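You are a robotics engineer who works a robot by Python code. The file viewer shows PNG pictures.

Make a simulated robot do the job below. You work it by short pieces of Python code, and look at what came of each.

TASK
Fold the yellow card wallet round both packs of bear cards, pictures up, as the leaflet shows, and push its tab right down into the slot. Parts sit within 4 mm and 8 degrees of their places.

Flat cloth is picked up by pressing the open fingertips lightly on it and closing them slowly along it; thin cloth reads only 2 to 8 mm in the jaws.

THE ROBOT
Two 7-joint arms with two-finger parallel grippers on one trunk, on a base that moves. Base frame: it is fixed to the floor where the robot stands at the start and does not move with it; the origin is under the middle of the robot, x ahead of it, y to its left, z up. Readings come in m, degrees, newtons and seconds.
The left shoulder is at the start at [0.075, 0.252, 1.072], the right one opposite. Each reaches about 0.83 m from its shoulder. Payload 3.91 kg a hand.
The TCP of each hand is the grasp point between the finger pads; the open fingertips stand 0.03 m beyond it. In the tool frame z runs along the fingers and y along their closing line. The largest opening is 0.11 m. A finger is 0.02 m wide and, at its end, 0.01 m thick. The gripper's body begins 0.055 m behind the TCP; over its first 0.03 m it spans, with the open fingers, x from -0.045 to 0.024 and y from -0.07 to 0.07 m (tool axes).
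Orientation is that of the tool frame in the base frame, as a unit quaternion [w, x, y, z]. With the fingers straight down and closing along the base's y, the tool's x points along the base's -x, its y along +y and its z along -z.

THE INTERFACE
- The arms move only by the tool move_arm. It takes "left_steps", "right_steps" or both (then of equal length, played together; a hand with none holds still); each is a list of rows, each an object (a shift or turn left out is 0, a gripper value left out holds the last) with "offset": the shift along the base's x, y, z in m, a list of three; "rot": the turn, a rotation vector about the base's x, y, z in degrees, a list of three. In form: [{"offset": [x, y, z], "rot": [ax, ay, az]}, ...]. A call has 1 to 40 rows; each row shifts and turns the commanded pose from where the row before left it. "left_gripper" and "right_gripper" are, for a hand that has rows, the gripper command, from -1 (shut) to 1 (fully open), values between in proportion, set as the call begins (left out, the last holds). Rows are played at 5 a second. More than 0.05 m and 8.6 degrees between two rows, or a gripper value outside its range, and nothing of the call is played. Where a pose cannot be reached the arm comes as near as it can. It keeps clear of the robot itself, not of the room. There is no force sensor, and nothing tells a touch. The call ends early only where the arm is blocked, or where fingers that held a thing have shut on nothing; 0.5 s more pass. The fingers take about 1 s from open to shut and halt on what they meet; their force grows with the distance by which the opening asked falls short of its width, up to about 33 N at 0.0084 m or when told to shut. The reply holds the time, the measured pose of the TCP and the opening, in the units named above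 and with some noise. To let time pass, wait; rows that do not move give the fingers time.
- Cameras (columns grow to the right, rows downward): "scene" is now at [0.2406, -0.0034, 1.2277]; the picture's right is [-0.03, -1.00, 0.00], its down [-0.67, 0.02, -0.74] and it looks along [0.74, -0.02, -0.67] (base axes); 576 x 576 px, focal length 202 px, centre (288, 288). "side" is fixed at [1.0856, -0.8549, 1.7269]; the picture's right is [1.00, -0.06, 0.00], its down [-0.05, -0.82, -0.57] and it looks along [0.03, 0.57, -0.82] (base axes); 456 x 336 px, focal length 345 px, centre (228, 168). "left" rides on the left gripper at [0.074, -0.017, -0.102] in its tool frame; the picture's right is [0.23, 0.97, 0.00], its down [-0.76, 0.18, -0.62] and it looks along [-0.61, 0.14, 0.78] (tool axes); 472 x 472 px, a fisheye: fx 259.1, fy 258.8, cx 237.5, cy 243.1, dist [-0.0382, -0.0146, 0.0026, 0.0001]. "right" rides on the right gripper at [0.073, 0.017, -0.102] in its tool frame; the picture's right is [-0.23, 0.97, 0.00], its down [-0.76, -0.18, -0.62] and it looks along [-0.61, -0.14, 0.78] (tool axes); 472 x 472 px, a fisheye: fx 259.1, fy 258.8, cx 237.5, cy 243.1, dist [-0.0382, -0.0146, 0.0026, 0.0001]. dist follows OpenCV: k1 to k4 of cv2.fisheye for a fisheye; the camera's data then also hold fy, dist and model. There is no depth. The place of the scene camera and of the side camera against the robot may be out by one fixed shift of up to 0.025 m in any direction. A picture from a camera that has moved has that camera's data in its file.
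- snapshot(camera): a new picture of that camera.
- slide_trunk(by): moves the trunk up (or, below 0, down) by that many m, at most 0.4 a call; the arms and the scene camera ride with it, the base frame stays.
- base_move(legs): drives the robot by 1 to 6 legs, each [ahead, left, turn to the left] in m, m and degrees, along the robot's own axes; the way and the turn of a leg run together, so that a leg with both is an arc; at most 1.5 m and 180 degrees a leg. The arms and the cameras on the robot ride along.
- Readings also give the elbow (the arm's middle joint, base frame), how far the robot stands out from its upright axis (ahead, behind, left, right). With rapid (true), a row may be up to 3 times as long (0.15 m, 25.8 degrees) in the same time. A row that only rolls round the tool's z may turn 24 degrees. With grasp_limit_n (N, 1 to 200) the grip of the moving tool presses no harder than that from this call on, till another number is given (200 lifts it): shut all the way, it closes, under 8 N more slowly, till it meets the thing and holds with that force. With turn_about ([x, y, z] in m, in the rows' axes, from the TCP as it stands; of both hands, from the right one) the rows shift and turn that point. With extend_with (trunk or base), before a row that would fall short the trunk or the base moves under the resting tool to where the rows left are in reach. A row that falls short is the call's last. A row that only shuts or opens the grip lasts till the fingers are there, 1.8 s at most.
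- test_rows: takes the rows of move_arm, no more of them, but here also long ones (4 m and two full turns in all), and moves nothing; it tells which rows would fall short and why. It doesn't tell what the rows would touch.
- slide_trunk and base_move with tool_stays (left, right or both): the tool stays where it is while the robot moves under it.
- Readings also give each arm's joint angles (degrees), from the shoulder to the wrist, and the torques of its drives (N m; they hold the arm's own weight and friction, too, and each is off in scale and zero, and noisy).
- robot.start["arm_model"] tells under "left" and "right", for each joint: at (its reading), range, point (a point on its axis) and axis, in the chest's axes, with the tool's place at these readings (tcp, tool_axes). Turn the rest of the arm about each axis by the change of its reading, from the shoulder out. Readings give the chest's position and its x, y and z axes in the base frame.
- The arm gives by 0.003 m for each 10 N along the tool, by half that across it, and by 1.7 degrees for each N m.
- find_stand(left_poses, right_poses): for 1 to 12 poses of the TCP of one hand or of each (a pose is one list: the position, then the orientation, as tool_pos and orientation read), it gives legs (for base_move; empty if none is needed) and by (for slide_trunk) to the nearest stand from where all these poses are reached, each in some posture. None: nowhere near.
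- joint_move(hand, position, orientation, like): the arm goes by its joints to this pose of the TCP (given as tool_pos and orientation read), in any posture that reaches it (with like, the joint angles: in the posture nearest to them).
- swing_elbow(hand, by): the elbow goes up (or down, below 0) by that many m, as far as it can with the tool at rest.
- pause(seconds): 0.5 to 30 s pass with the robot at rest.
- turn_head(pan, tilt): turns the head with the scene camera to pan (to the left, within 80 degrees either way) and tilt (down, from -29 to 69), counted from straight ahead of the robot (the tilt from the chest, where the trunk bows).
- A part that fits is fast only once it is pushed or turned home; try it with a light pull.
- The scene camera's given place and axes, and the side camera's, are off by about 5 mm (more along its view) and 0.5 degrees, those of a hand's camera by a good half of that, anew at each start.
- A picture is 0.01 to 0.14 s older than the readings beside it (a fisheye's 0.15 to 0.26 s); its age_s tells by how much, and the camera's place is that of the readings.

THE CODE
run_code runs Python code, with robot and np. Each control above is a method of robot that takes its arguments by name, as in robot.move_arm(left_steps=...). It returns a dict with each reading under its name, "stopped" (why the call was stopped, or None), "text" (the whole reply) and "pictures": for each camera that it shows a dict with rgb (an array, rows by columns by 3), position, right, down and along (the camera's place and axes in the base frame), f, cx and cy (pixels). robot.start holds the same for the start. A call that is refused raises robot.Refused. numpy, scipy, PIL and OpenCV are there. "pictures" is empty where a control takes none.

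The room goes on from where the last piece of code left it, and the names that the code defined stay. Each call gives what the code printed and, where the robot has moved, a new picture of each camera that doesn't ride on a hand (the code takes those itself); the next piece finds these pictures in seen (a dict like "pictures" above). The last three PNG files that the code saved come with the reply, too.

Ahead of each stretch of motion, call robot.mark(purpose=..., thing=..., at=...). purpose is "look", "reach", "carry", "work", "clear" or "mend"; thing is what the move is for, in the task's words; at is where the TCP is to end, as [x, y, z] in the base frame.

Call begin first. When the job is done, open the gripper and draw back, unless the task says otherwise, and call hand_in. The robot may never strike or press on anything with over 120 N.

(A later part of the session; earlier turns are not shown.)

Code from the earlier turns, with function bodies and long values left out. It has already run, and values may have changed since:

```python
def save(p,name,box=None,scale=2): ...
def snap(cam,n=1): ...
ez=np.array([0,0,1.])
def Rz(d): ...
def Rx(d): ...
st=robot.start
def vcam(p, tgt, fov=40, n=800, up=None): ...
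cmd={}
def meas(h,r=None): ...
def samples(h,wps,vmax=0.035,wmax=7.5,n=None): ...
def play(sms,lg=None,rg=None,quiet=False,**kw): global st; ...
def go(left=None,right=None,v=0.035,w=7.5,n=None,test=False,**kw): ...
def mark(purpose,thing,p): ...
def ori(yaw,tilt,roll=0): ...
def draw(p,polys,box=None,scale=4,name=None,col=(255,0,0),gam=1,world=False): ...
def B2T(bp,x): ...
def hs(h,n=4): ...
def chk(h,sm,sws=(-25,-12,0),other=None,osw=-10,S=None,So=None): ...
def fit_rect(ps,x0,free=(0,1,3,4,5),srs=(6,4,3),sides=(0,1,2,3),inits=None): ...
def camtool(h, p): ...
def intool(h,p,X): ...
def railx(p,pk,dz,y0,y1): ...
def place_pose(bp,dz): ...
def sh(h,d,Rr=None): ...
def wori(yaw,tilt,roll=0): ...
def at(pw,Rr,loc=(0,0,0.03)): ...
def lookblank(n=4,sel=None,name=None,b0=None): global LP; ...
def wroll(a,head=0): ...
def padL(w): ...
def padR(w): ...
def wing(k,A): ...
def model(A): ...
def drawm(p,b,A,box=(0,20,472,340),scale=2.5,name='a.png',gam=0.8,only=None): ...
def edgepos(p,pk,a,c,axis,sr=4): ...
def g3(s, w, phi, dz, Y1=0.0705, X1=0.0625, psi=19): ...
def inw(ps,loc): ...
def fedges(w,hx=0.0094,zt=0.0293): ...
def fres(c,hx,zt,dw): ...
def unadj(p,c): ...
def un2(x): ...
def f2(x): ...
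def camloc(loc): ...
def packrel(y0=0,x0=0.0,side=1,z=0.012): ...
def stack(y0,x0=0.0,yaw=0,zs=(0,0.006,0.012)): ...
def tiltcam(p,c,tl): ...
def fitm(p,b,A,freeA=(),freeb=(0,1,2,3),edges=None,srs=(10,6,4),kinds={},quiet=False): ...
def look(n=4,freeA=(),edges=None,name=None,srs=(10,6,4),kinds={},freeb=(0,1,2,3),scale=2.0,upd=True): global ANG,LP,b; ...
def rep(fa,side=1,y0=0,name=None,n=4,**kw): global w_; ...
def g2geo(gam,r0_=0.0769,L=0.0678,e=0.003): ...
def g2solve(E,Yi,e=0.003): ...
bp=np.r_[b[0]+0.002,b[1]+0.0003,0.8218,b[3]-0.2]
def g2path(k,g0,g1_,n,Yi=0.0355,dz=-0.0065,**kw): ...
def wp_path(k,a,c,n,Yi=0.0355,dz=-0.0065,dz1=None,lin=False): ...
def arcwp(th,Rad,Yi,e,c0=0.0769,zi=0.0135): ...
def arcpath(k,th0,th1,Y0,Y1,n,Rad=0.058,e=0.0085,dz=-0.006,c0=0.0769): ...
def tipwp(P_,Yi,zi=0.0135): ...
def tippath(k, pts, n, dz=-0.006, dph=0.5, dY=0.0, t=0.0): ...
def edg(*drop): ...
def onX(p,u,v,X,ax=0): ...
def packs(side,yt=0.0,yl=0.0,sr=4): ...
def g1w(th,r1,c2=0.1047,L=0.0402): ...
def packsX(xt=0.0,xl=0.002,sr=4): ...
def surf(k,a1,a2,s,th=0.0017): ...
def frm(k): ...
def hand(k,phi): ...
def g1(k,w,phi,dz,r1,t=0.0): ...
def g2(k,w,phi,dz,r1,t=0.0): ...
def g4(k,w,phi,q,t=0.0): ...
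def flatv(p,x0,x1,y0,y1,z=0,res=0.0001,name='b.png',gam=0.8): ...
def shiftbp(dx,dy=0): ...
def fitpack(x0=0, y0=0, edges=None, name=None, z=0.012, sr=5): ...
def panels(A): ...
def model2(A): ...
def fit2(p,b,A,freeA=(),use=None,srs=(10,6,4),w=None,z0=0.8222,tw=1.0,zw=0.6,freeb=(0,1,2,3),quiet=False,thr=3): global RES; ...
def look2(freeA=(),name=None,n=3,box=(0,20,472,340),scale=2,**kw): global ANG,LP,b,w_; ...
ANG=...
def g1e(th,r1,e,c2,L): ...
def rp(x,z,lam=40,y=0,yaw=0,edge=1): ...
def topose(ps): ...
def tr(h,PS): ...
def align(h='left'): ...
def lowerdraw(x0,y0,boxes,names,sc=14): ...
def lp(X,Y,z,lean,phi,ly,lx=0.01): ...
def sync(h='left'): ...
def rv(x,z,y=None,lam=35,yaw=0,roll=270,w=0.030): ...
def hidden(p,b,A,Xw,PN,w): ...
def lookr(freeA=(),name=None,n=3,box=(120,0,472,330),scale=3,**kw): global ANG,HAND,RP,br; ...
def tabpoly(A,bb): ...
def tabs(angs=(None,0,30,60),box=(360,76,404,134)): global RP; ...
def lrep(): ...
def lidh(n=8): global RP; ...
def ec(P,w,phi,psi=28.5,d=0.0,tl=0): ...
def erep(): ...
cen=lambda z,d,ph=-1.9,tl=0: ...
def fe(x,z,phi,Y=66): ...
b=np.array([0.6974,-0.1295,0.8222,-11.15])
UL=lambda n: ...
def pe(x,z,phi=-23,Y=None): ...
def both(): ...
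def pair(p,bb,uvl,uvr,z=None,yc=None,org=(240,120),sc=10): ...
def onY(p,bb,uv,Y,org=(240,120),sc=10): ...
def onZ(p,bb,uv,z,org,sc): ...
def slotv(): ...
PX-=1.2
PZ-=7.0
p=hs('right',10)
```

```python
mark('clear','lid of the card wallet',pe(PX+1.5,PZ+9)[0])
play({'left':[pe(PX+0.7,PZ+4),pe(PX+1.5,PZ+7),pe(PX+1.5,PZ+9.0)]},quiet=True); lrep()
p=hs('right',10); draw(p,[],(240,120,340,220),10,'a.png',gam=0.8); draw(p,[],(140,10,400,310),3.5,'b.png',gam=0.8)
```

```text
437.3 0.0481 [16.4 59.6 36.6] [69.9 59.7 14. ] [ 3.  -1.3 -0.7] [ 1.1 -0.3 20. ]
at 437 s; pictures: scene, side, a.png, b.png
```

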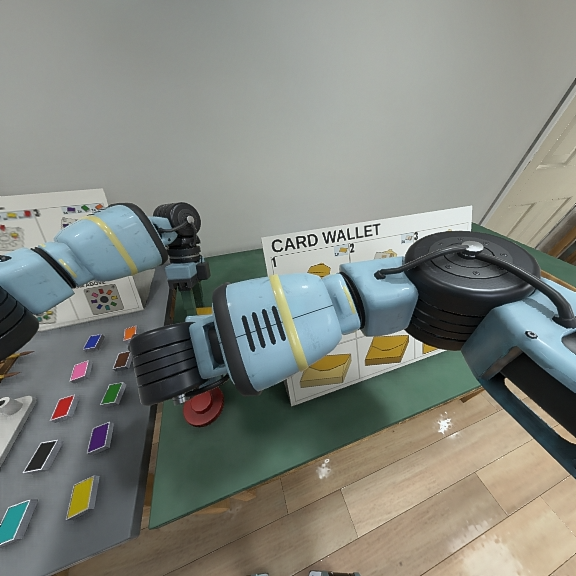

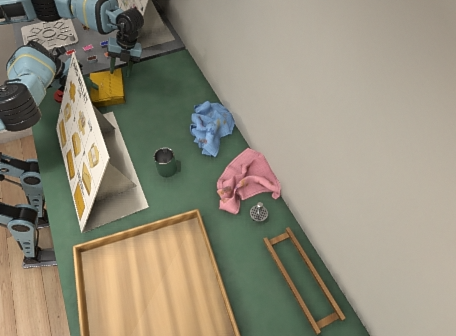

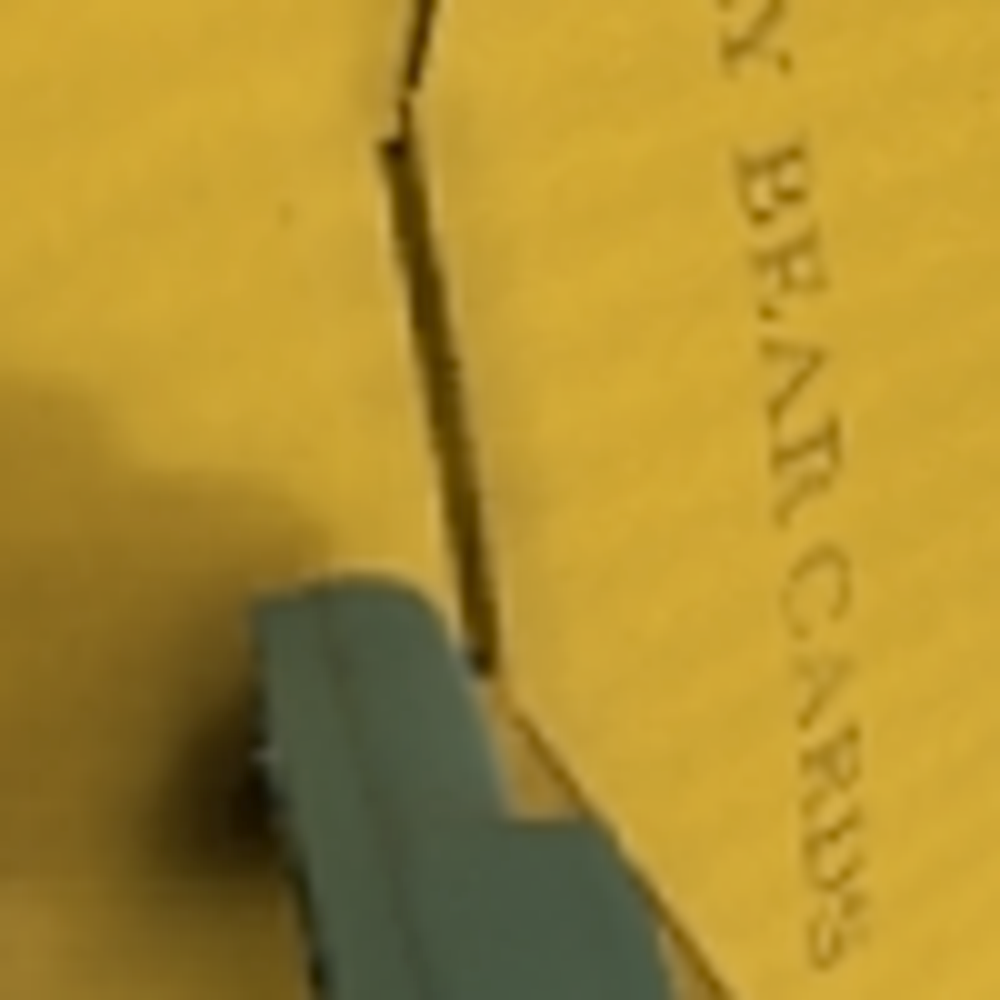

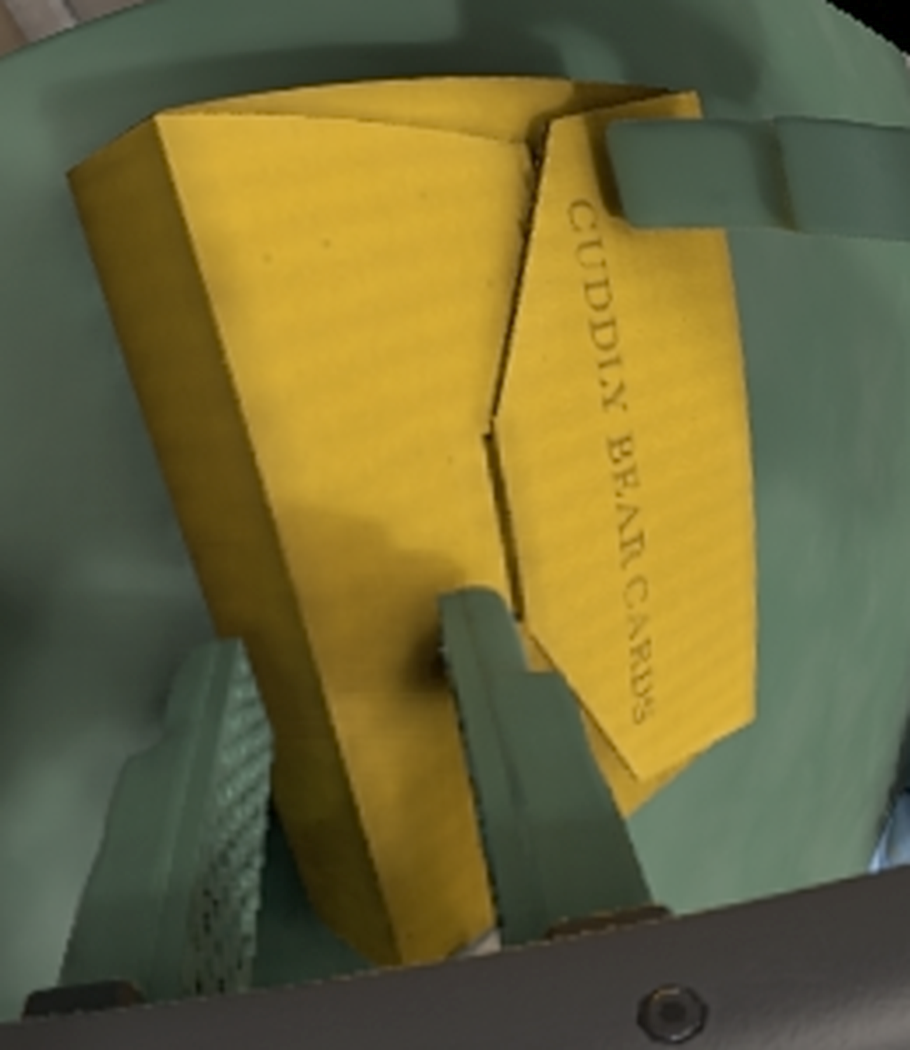

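```python
RH=cmd['right']; rm=lambda dx,dz: (RH[0]+Rz(bp[3])@[dx,0,dz],RH[1])
PR=[rm(0.0005,0.004),rm(0.0,0.008),rm(-0.003,0.012),rm(-0.006,0.017)]
PLl=[pe(PX+1.5,PZ+z) for z in(10,11.5,13,14)]
mark('clear','front flap of the card wallet',PR[-1][0])
play({'left':PLl,'right':PR},quiet=True); lrep()
p=hs('right',10); draw(p,[],(140,10,400,310),3.5,'a.png',gam=0.8)
p2=hs('left',8); draw(p2,[],(90,95,310,290),5,'b.png',gam=0.7)
draw(p,[],(230,120,330,220),9,'c.png',gam=0.8)
```

```text
err left [ 0.  -1.   0.9] [ 0.04 -0.16  0.03]
   err right [ 0.7 -1.5  0.8] [ 0.06 -0.33 -0.07]
clock: 438.4
left_tool_pos: [0.7497, 0.2043, 0.8779]
left_orientation: [-0.127, 0.626, 0.754, -0.152]
left_gripper_width: 0.0465
left_joint angles: [115.2, 23.0, -86.0, 53.4, -81.5, 107.3, 127.0]
left_joint torques: [19.59, 0.16, 9.05, 1.65, 0.29, 0.42, 0.03]
left_elbow: [0.5317, 0.3185, 1.0615]
right_tool_pos: [0.6339, 0.1079, 0.8738]
right_orientation: [0.193, 0.609, 0.733, 0.234]
right_gripper_
438.4 0.0481 [17.5 59.  41.7] [71.1 59.1 19.1] [ 2.9 -0.9 -0.8] [ 1.4  0.5 -2.8]
at 438 s; pictures: scene, side, a.png, b.png, c.png
```

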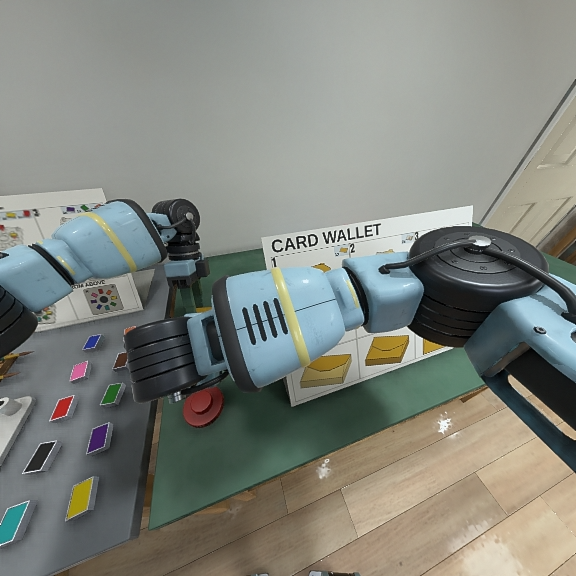

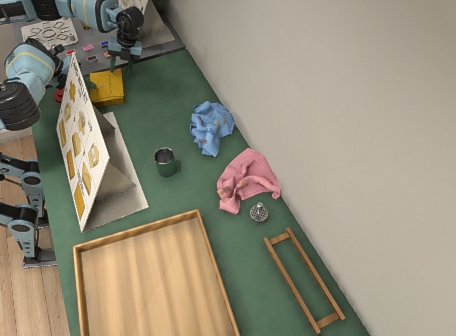

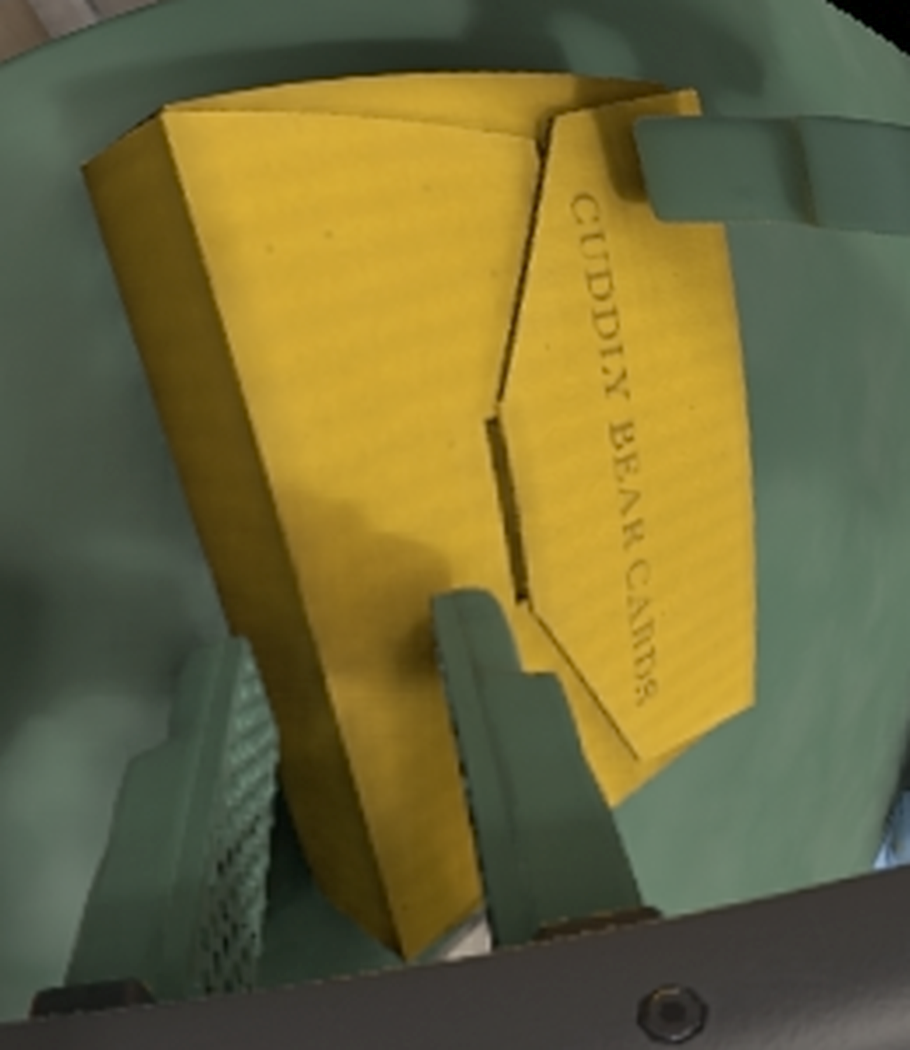

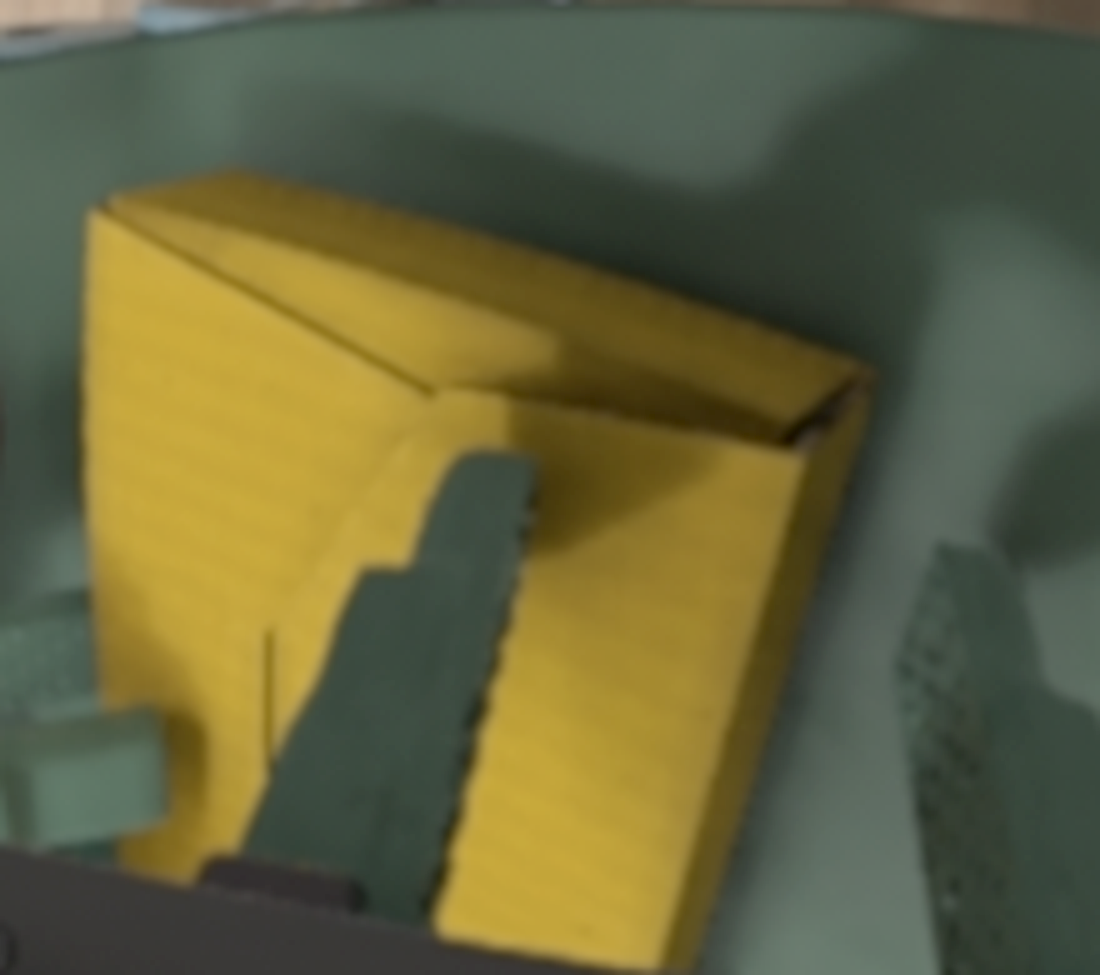

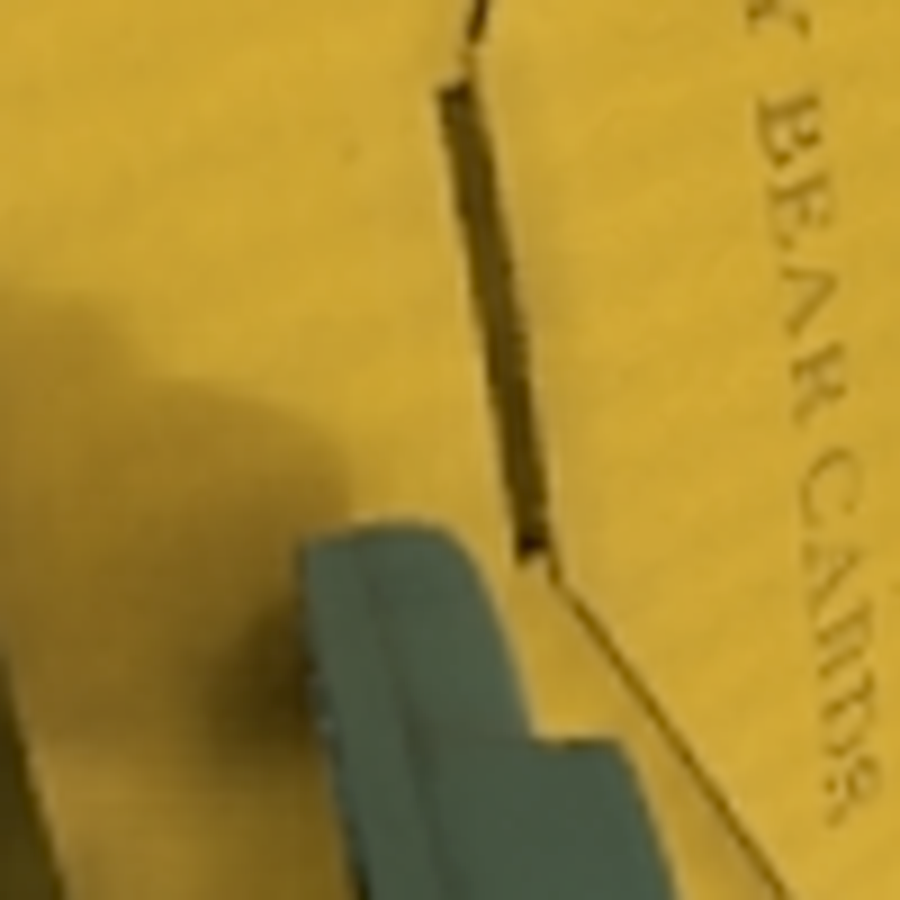

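```python
print('stopped:',st['stopped']); print(st['text'][400:])
print(inw(meas('right'),(0,0.015,0.03)),inw(cmd['right'],(0,0.015,0.03)),st['right_gripper_width'])
ANG.update(B1=88,B2=92,F1=89,F2=90,L1=87,L2=92,R1=88,R2=91,B3=90)
UR=lambda n: n in('F_c1','F_c2','F_wm','F_wp','F_fm','F_fp','L_c2','R_c2','B_c2','B_fp','B_fm','B_gp','B_gm')
lookr(('B1','B2','F1','F2','L1','R1'),'a.png',n=8,use=UR,srs=(6,4,3),box=(140,10,400,310),scale=3.5)
print({k:np.round(np.median(v),2) for k,v in RES.items()})
b[:]=[0.6985,-0.1293,0.822,-11.15]
look2(('B1','B2','F1','L1'),'b.png',n=8,use=lambda n: UL(n) and n[:3]!='B_g',srs=(8,5,4,3),zw=2,tw=3,box=(90,95,310,290),scale=5)
print({k:np.round(np.median(v),2) for k,v in RES.items()})
```

```text
stopped: stopped in row 4 (right hand): the held thing left the tool; the commanded pose is now the measured one
width: 0.0281
right_joint angles: [121.6, -8.5, -101.4, 94.1, -124.6, 84.7, 12.9]
right_joint torques: [23.07, 0.74, 8.33, 0.04, -0.7, -0.06, 0.01]
right_elbow: [0.5904, -0.2056, 1.0921]
left joints allow a turn about the tool's z of: [300.0, -40.0]
right joints allow a turn about the tool's z of: [190.0, -80.0]
trunk travel left (down, up): [-0.354, 0.16]
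robot x, y, heading: [0.1808, -0.0741, 5.6]
stands out: [0.731, 0.305, 0.423, 0.314]
chest position: [0.2322, -0.0669, 1.0996]
chest axes: [[0.8579, 0.0858, -0.5067], [-0.0996, 0.995, -0.0001], [0.5041, 0.0505, 0.8621]]
head pan, tilt: [-1.9, 42.3]
stopped in row 4 (right hand): the held thing left the tool; the commanded pose is now the measured one
[-41.4 -14.5  36.2] [-42.5 -13.2  35.2] 0.0281
fit [  0.6964  -0.13     0.823  -11.2185] {'B1': 83.8, 'B2': 96.9, 'F1': 91.8, 'F2': 91.9, 'L1': 86.5, 'R1': 88.0} 72 0.06 tilt [0.08 0.27]
   right pads [array([-36.9, -13.8,  35.7]), array([-61.3, -13.8,  18.7])] cmd [-42.6 -13.2  35.1]
{'L_c2': np.float64(0.02), 'F_c1': np.float64(-0.01), 'F_c2': np.float64(0.0), 'F_wp': np.float64(0.05), 'F_wm': np.float64(-0.15), 'F_fm': np.float64(0.02), 'B_c2': np.float64(-0.03), 'B_fp': np.float64(-0.02), 'B_gp': np.float64(0.0), 'B_fm': np.float64(0.06)}
fit [  0.6989  -0.1294   0.8224 -11.0952] {'B1': 87.1, 'B2': 91.1, 'F1': 85.6, 'L1': 88.3} 68 0.16 tilt [-0.06 -0.09]
   pads [29.2 57.2 38.3] [73.6 57.2 19.6] mid [51.4 57.2 28.9] cmd [48.6 60.  27.6]
{'L_c1': np.float64(-0.15), 'L_c2': np.float64(-0.02), 'F_c2': np.float64(-0.12), 'F_wm': np.float64(0.2), 'F_fm': np.float64(-0.16), 'B_c1': np.float64(-0.04), 'B_c2': np.float64(0.02), 'B_wp': np.float64(0.08), 'B_fp': np.float64(0.04)}
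at 438 s; pictures: a.png, b.png
```

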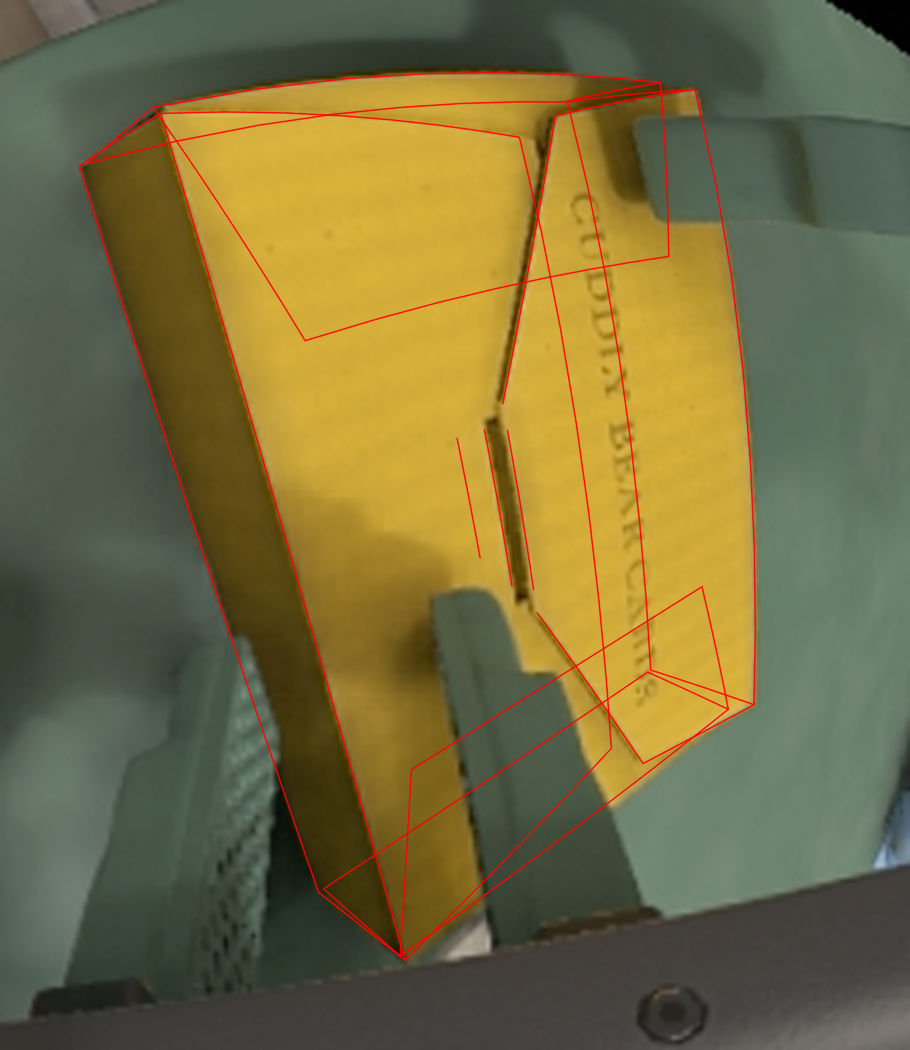

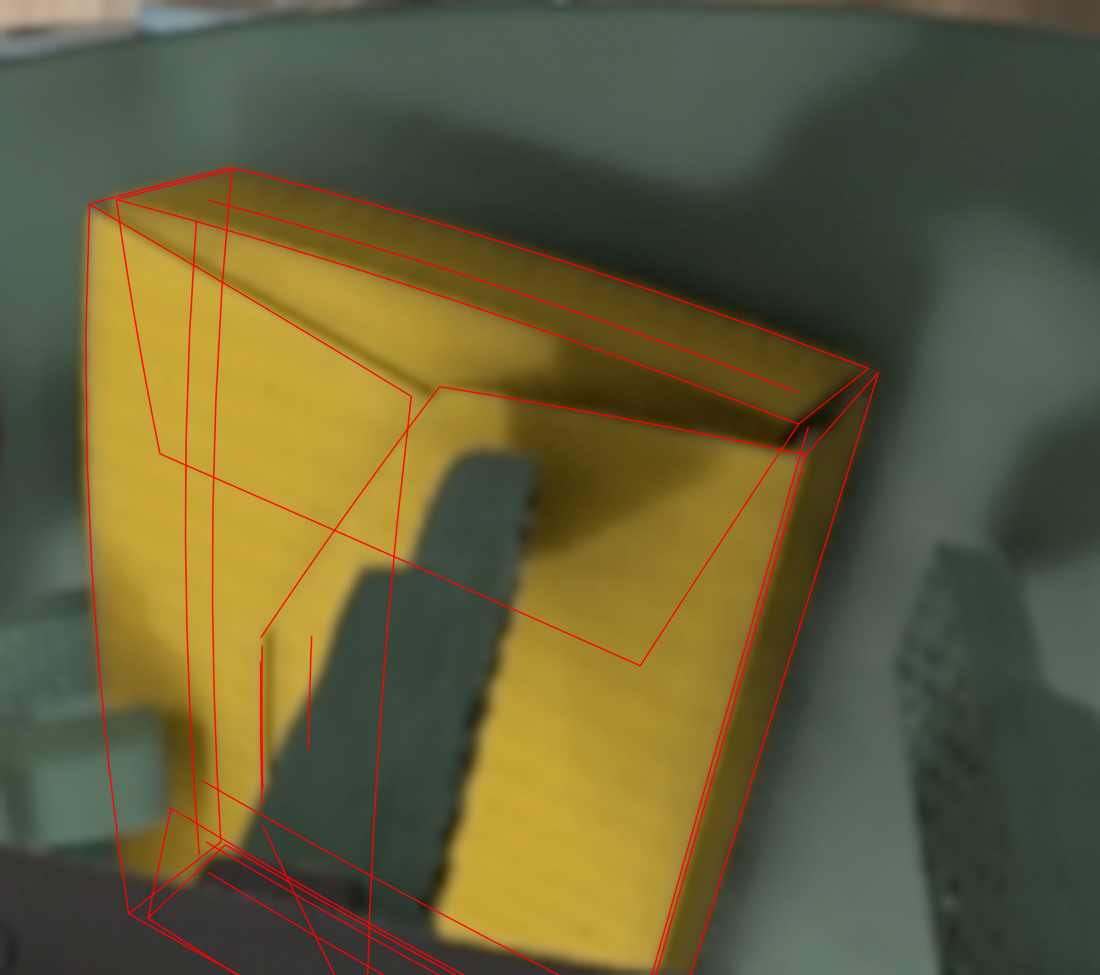

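```python
cmd['right']=meas('right'); cmd['left']=meas('left')
PLl=[at([0.052,0.058,0.055],Rz(bp[3]+90)@Rx(18)@ori(0,0)),at([0.035,0.0,0.095],Rz(bp[3]+60)@Rx(4)@ori(0,0))]
PR=[rv(-0.055,0.056),rv(-0.095,0.098)]
print(tr('left',PLl),tr('right',PR)); chk('left',PLl,other=PR[-1],osw=9)
mark('clear','card wallet',PLl[-1][0])
go(left=PLl,right=PR,quiet=True); print(st['stopped'])
ANG.update(B1=88,B2=92,F1=89,F2=90,L1=87,L2=92,R1=87,R2=92,B3=90)
p=hs('right',10); draw(p,[],(150,10,400,290),4,'a.png',gam=0.8)
p2=hs('left',10); draw(p2,[],(60,60,400,330),3,'b.png',gam=0.7)
```

```text
every row is in reach every row is in reach
sw -25 leaf 0.079 (row 1 pt 25) other arm 0.025 (row 0) ext 0.585
sw -12 leaf 0.079 (row 1 pt 25) other arm 0.036 (row 0) ext 0.585
sw 0 leaf 0.079 (row 1 pt 25) other arm 0.045 (row 0) ext 0.585
None
at 441 s; pictures: scene, side, a.png, b.png
```

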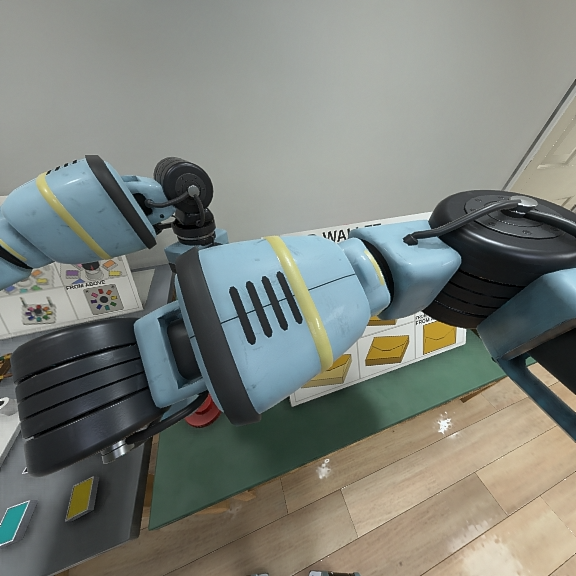

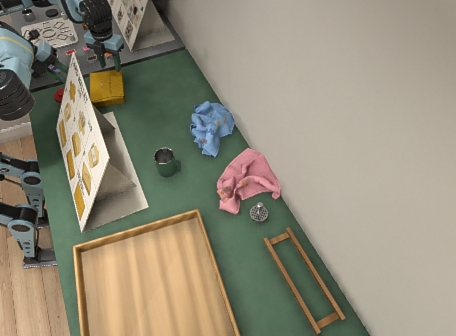

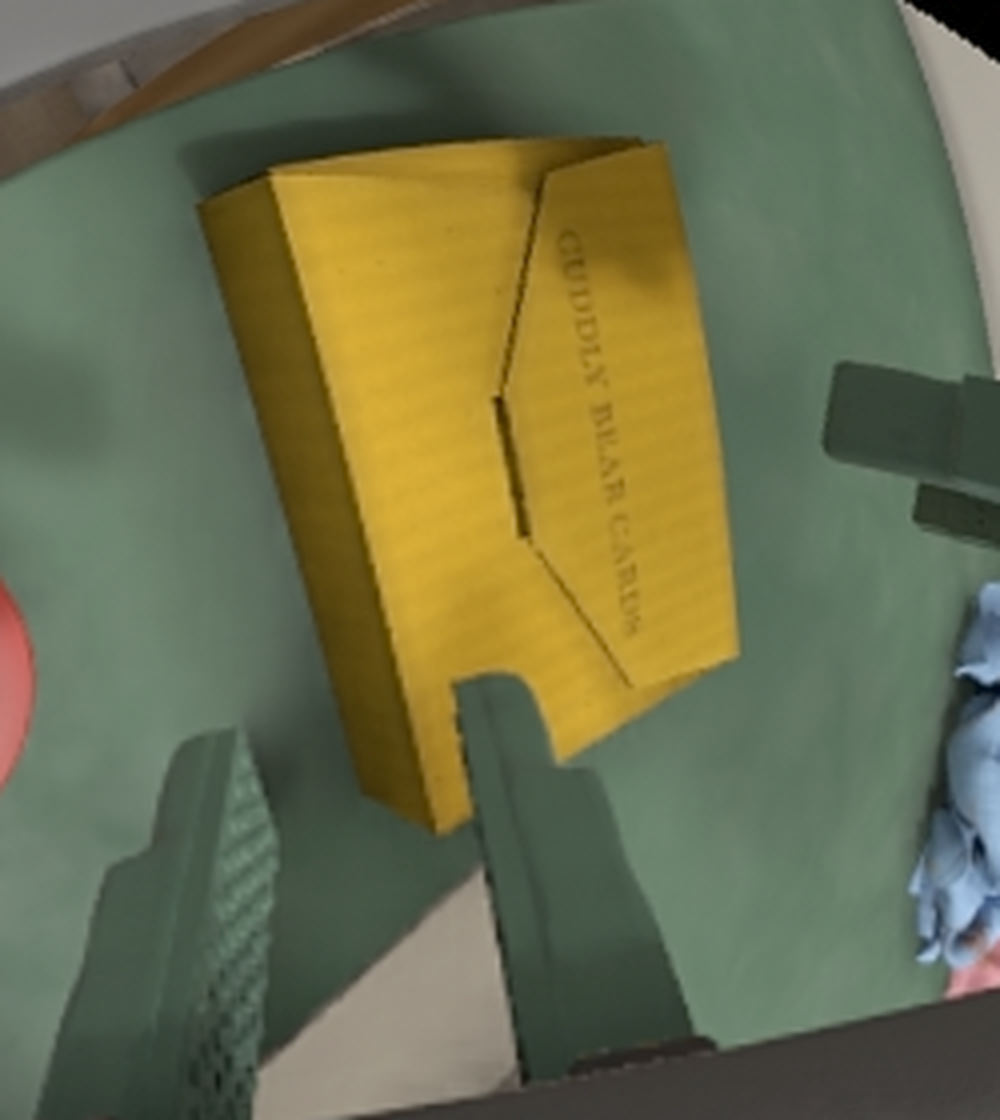

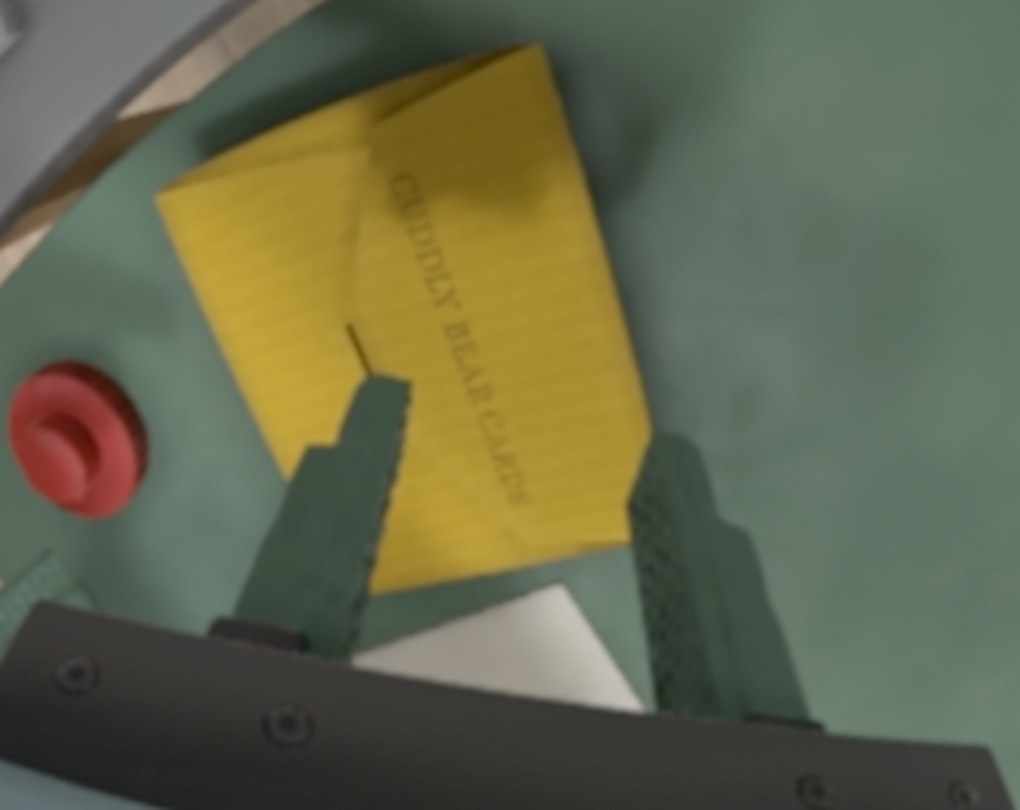

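```python
wing0=wing if 'wing0' not in globals() else wing0
def wing(k,A):
    E=wing0(k,A); d=np.array({'L':[0,1,0],'R':[0,-1,0],'F':[-1,0,0],'B':[1,0,0]}[k],float)
    E[k+'_c2']=tuple(x+d*0.00055-ez*0.0002 for x in E[k+'_c2']); E[k+'_c1']=tuple(x+d*0.00055-ez*0.0013 for x in E[k+'_c1'])
    for s in'pm': E[k+'_w'+s]=tuple(x+d*0.00075 for x in E[k+'_w'+s])
    return E
UR=lambda n: n in('F_c1','F_c2','F_wm','F_wp','L_c2','R_c2','B_c2','B_fp','B_gp')
def measure(nm=None):
    for i in range(2):
        ANG.update(B1=88,B2=92,F1=89,F2=90,L1=87,L2=92,R1=87,R2=92,B3=90)
        lookr(('B1','B2','F1','L1','R1'),nm,n=10,use=UR,srs=(7,4,3),box=(150,10,400,290),scale=4)
measure('a.png')
for i in range(2):
    b[:]=[0.6985,-0.1293,0.822,-11.15]; ANG.update(B1=88,B2=92,F1=89,F2=90)
    look2(('L1','R1'),'b.png',n=10,use=lambda n:n in('F_c2','L_c2','R_c2','B_c2','B_fp','F_fm','B_fm'),srs=(7,4,3),zw=2,tw=2,box=(60,60,400,330),scale=3)
print({k:(len(v),np.round(np.median(v),2)) for k,v in RES.items()})
```

```text
fit [  0.6969  -0.1298   0.8216 -11.0455] {'B1': 88.7, 'B2': 91.3, 'F1': 90.6, 'L1': 87.5, 'R1': 87.2} 75 0.05 tilt [-0.11  0.12]
   right pads [array([-91.9, -11.2,  98.9]), array([-116.2,  -11.3,   81.8])] cmd [-95.1 -12.   97.9]
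fit [  0.6969  -0.1298   0.8216 -11.0488] {'B1': 88.6, 'B2': 91.3, 'F1': 90.6, 'L1': 87.5, 'R1': 87.1} 75 0.05 tilt [-0.12  0.14]
   right pads [array([-91.9, -11.2,  98.9]), array([-116.2,  -11.3,   81.9])] cmd [-95.1 -12.   97.9]
fit [  0.6979  -0.1313   0.8224 -11.0623] {'L1': 86.5, 'R1': 85.8} 58 0.18 tilt [-0.04 -0.25]
   pads [15.5 12.8 97.4] [ 57.1 -11.2  94.1] mid [36.3  0.8 95.8] cmd [35. -0. 95.]
fit [  0.698   -0.1313   0.8224 -11.0638] {'L1': 86.5, 'R1': 85.8} 58 0.17 tilt [-0.04 -0.25]
   pads [15.5 12.8 97.4] [ 57.1 -11.2  94.1] mid [36.3  0.8 95.8] cmd [35. -0. 95.]
{'L_c2': (13, np.float64(-0.03)), 'R_c2': (11, np.float64(-0.01)), 'F_c2': (8, np.float64(-0.26)), 'F_fm': (8, np.float64(-0.49)), 'B_c2': (10, np.float64(-0.14)), 'B_fp': (5, np.float64(-0.19)), 'B_fm': (3, np.float64(2.1))}
at 441 s; pictures: a.png, b.png
```

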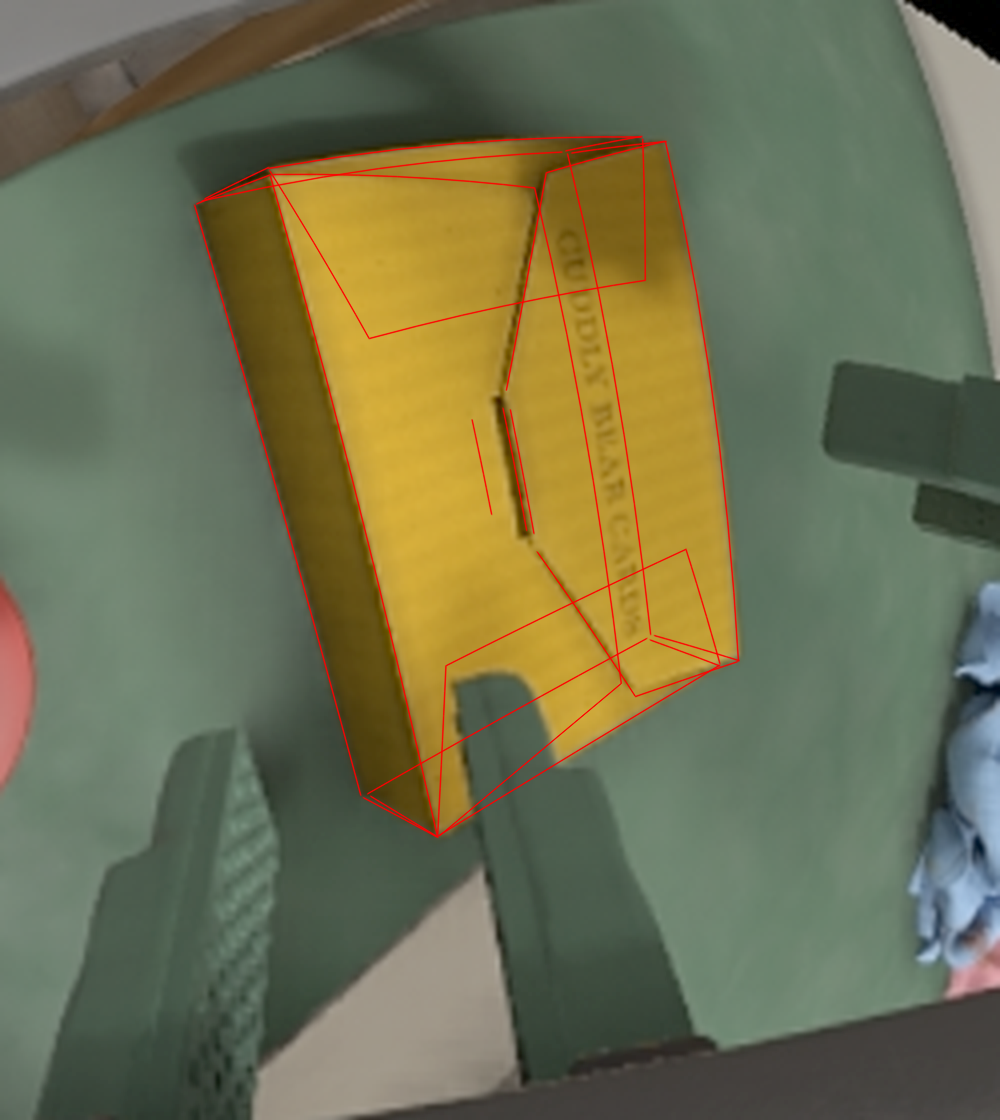

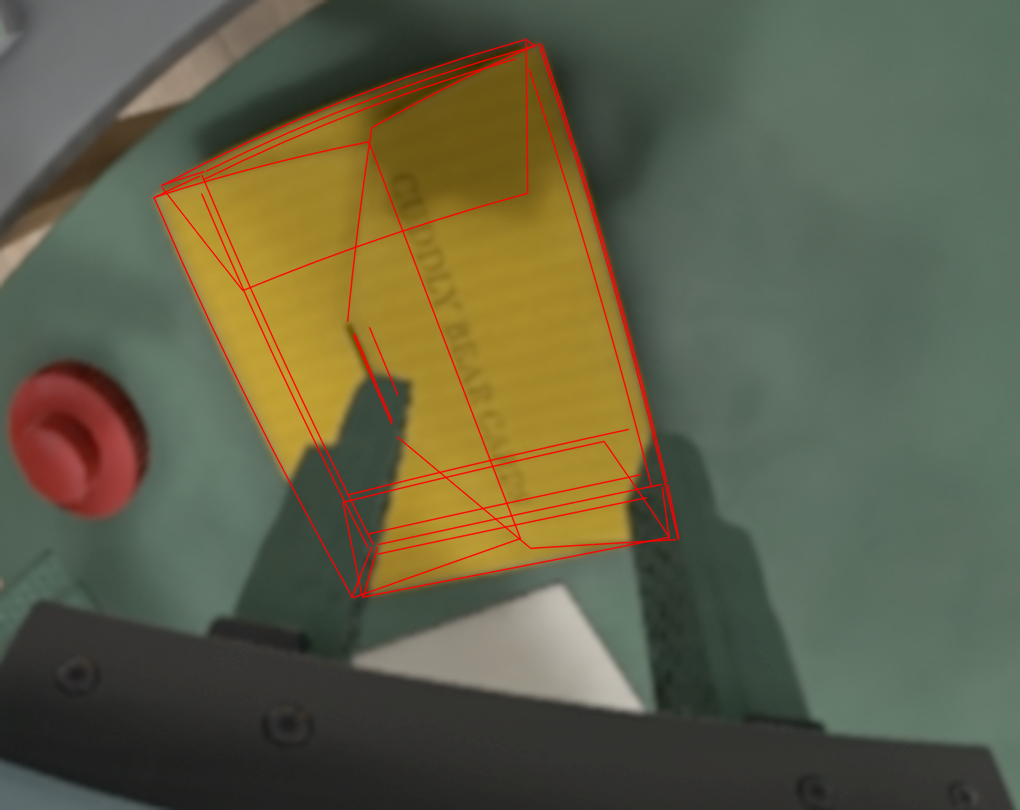

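```python
st=robot.pause(seconds=5); measure()
p=hs('right',10); draw(p,[],(240,80,330,170),9,'a.png',gam=0.8)
```

```text
fit [  0.6969  -0.1299   0.8216 -11.0483] {'B1': 88.8, 'B2': 91.2, 'F1': 90.6, 'L1': 87.4, 'R1': 87.3} 75 0.05 tilt [-0.1   0.12]
   right pads [array([-91.9, -11.2,  98.7]), array([-116.3,  -11.3,   81.7])] cmd [-95.1 -12.   97.9]
fit [  0.6969  -0.1299   0.8216 -11.0535] {'B1': 88.8, 'B2': 91.1, 'F1': 90.6, 'L1': 87.4, 'R1': 87.4} 75 0.05 tilt [-0.1   0.13]
   right pads [array([-91.9, -11.2,  98.7]), array([-116.2,  -11.3,   81.7])] cmd [-95.1 -12.   97.9]
at 446 s; pictures: scene, side, a.png
```

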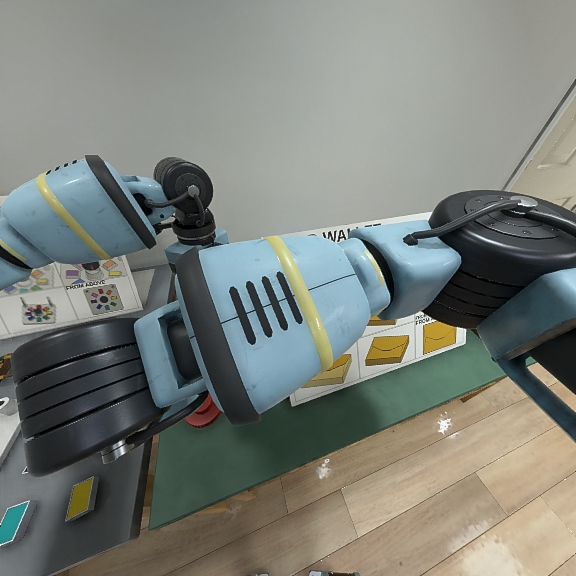

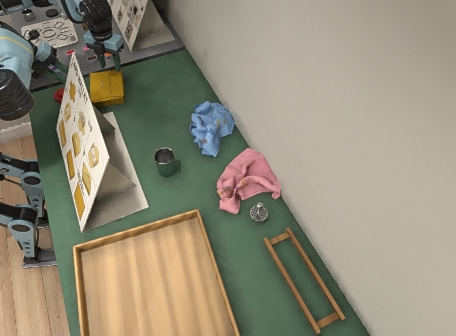

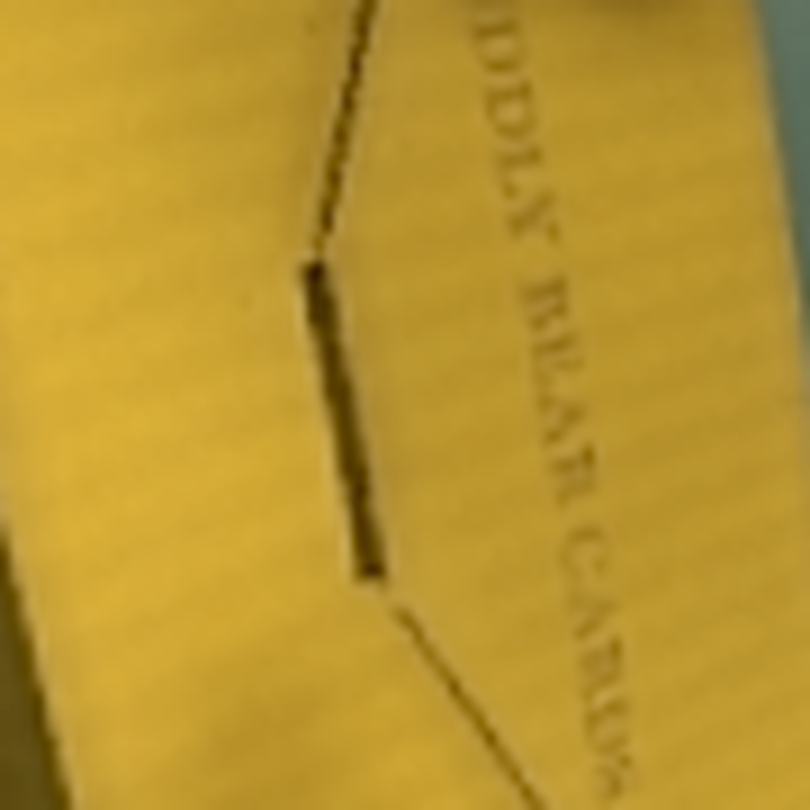

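```python
PR=[rv(-0.108,0.125),(np.array([0.47,-0.22,1.02]),wori(0,24,240)),(np.array([0.425,-0.34,1.03]),wori(0,6,205))]
PLl=[at([0.03,0.04,0.14],wori(50,0)),at([-0.02,0.13,0.175],wori(35,0))]
t1,t2=tr('left',PLl),tr('right',PR); print(t1,t2); chk('right',samples('right',PR,n=12),other=cmd['left'])
if t1==t2=='every row is in reach':
    mark('clear','card wallet',PLl[-1][0])
    go(left=PLl,right=PR,lg=1,rg=1,grasp_limit_n=200)
    ps_=snap('scene',5); save(vcam(ps_,B2T(b,[0.0,0,0.02]),40,900),'a.png',None,1)
    s0=robot.start['pictures']['side']; s1=snap('side',4); save(np.hstack([s0['rgb'],s1['rgb']]),'b.png',None,1.6)
```

```text
every row is in reach every row is in reach
sw -25 leaf 0.047 (row 0 pt 12) other arm 0.043 (row 0) ext 0.440
sw -12 leaf 0.062 (row 0 pt 12) other arm 0.043 (row 0) ext 0.440
sw 0 leaf 0.066 (row 4 pt 32) other arm 0.043 (row 0) ext 0.440
stopped: None clock 449.0
left T [0.707  0.0001 1.0277] z [-0.002 -0.    -1.   ] y [ 0.406 -0.914 -0.001] w 0.1097 elb [0.56  0.26  1.135]
   q [129.0, 51.4, -80.4, 100.6, -81.3, 105.1, 90.6] tau [14.5, -1.54, 10.67, 0.35, 0.04, 0.07, 0.09]
right T [ 0.4242 -0.338   1.0312] z [ 0.094 -0.02  -0.995] y [0.584 0.811 0.039] w 0.1103 elb [ 0.364 -0.634  1.155]
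   q [130.4, 34.7, -72.0, 134.9, -72.7, 101.3, -57.3] tau [18.01, 0.05, 6.04, -1.41, -0.05, -0.33, -0.15]
   err left [0.1 1.  0.9] [-0.    0.11 -0.01]
   err right [-0.8  2.   1.2] [0.   0.5  0.18]
at 449 s; pictures: scene, side, a.png, b.png
```

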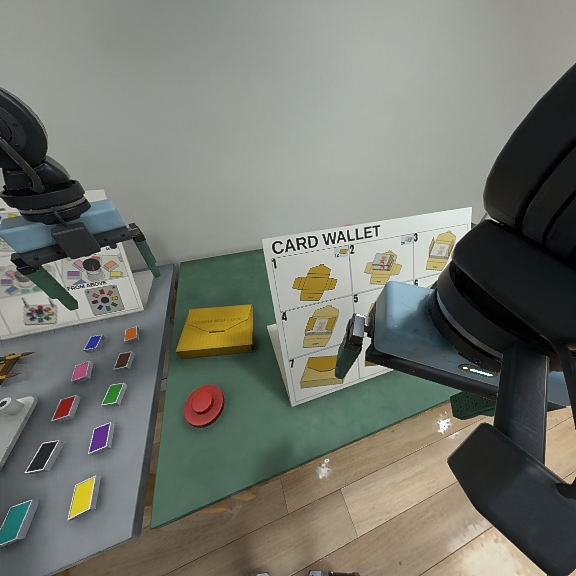

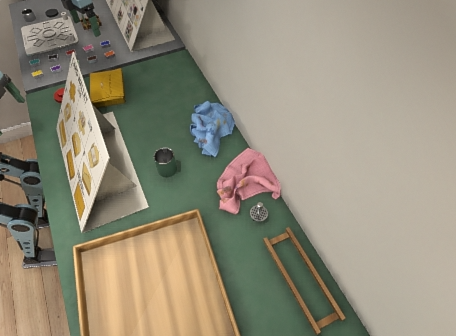

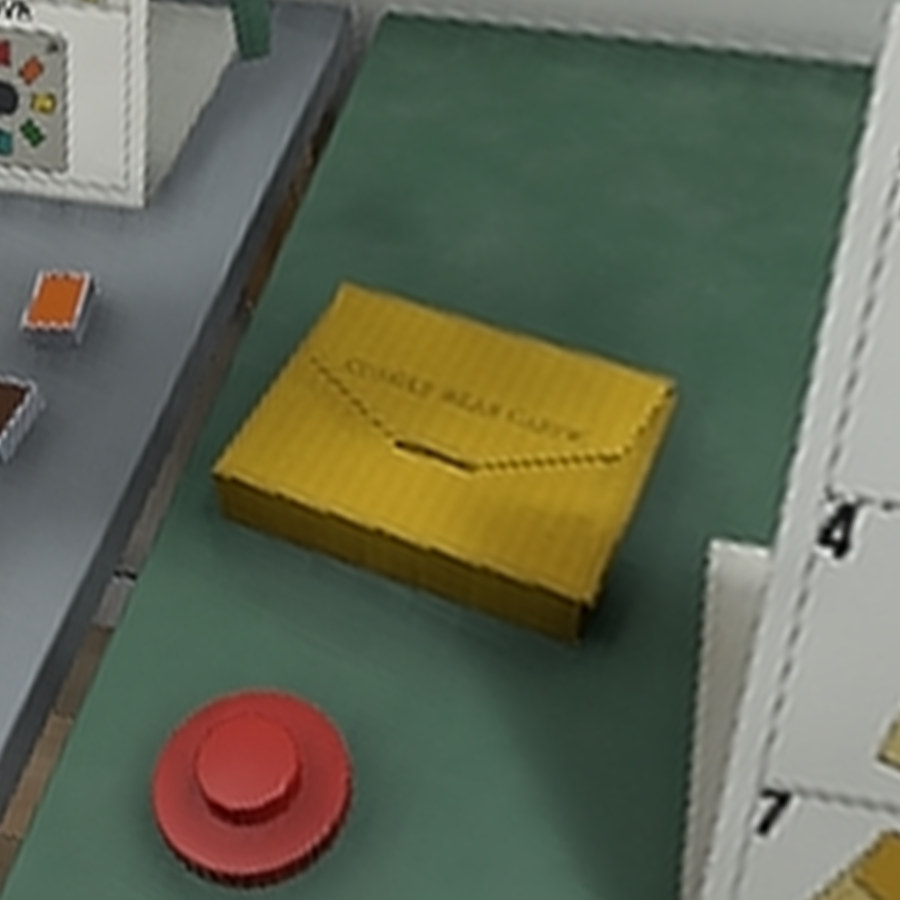

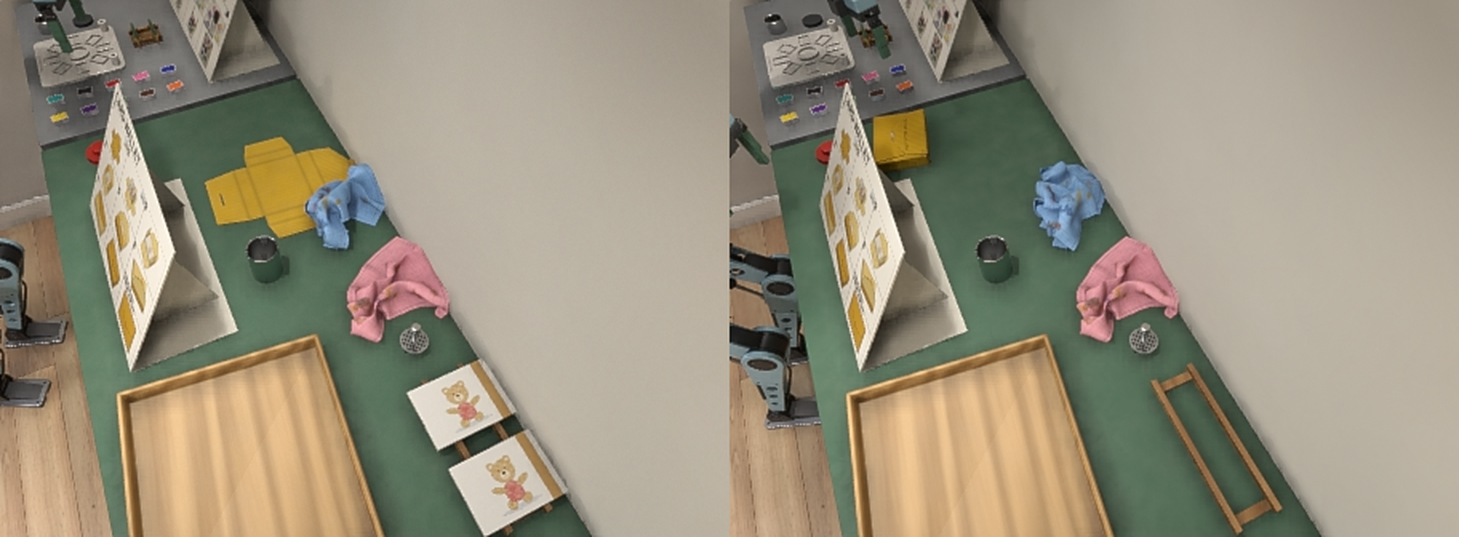

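Request:
hand_in()

```text
Handed in.
```

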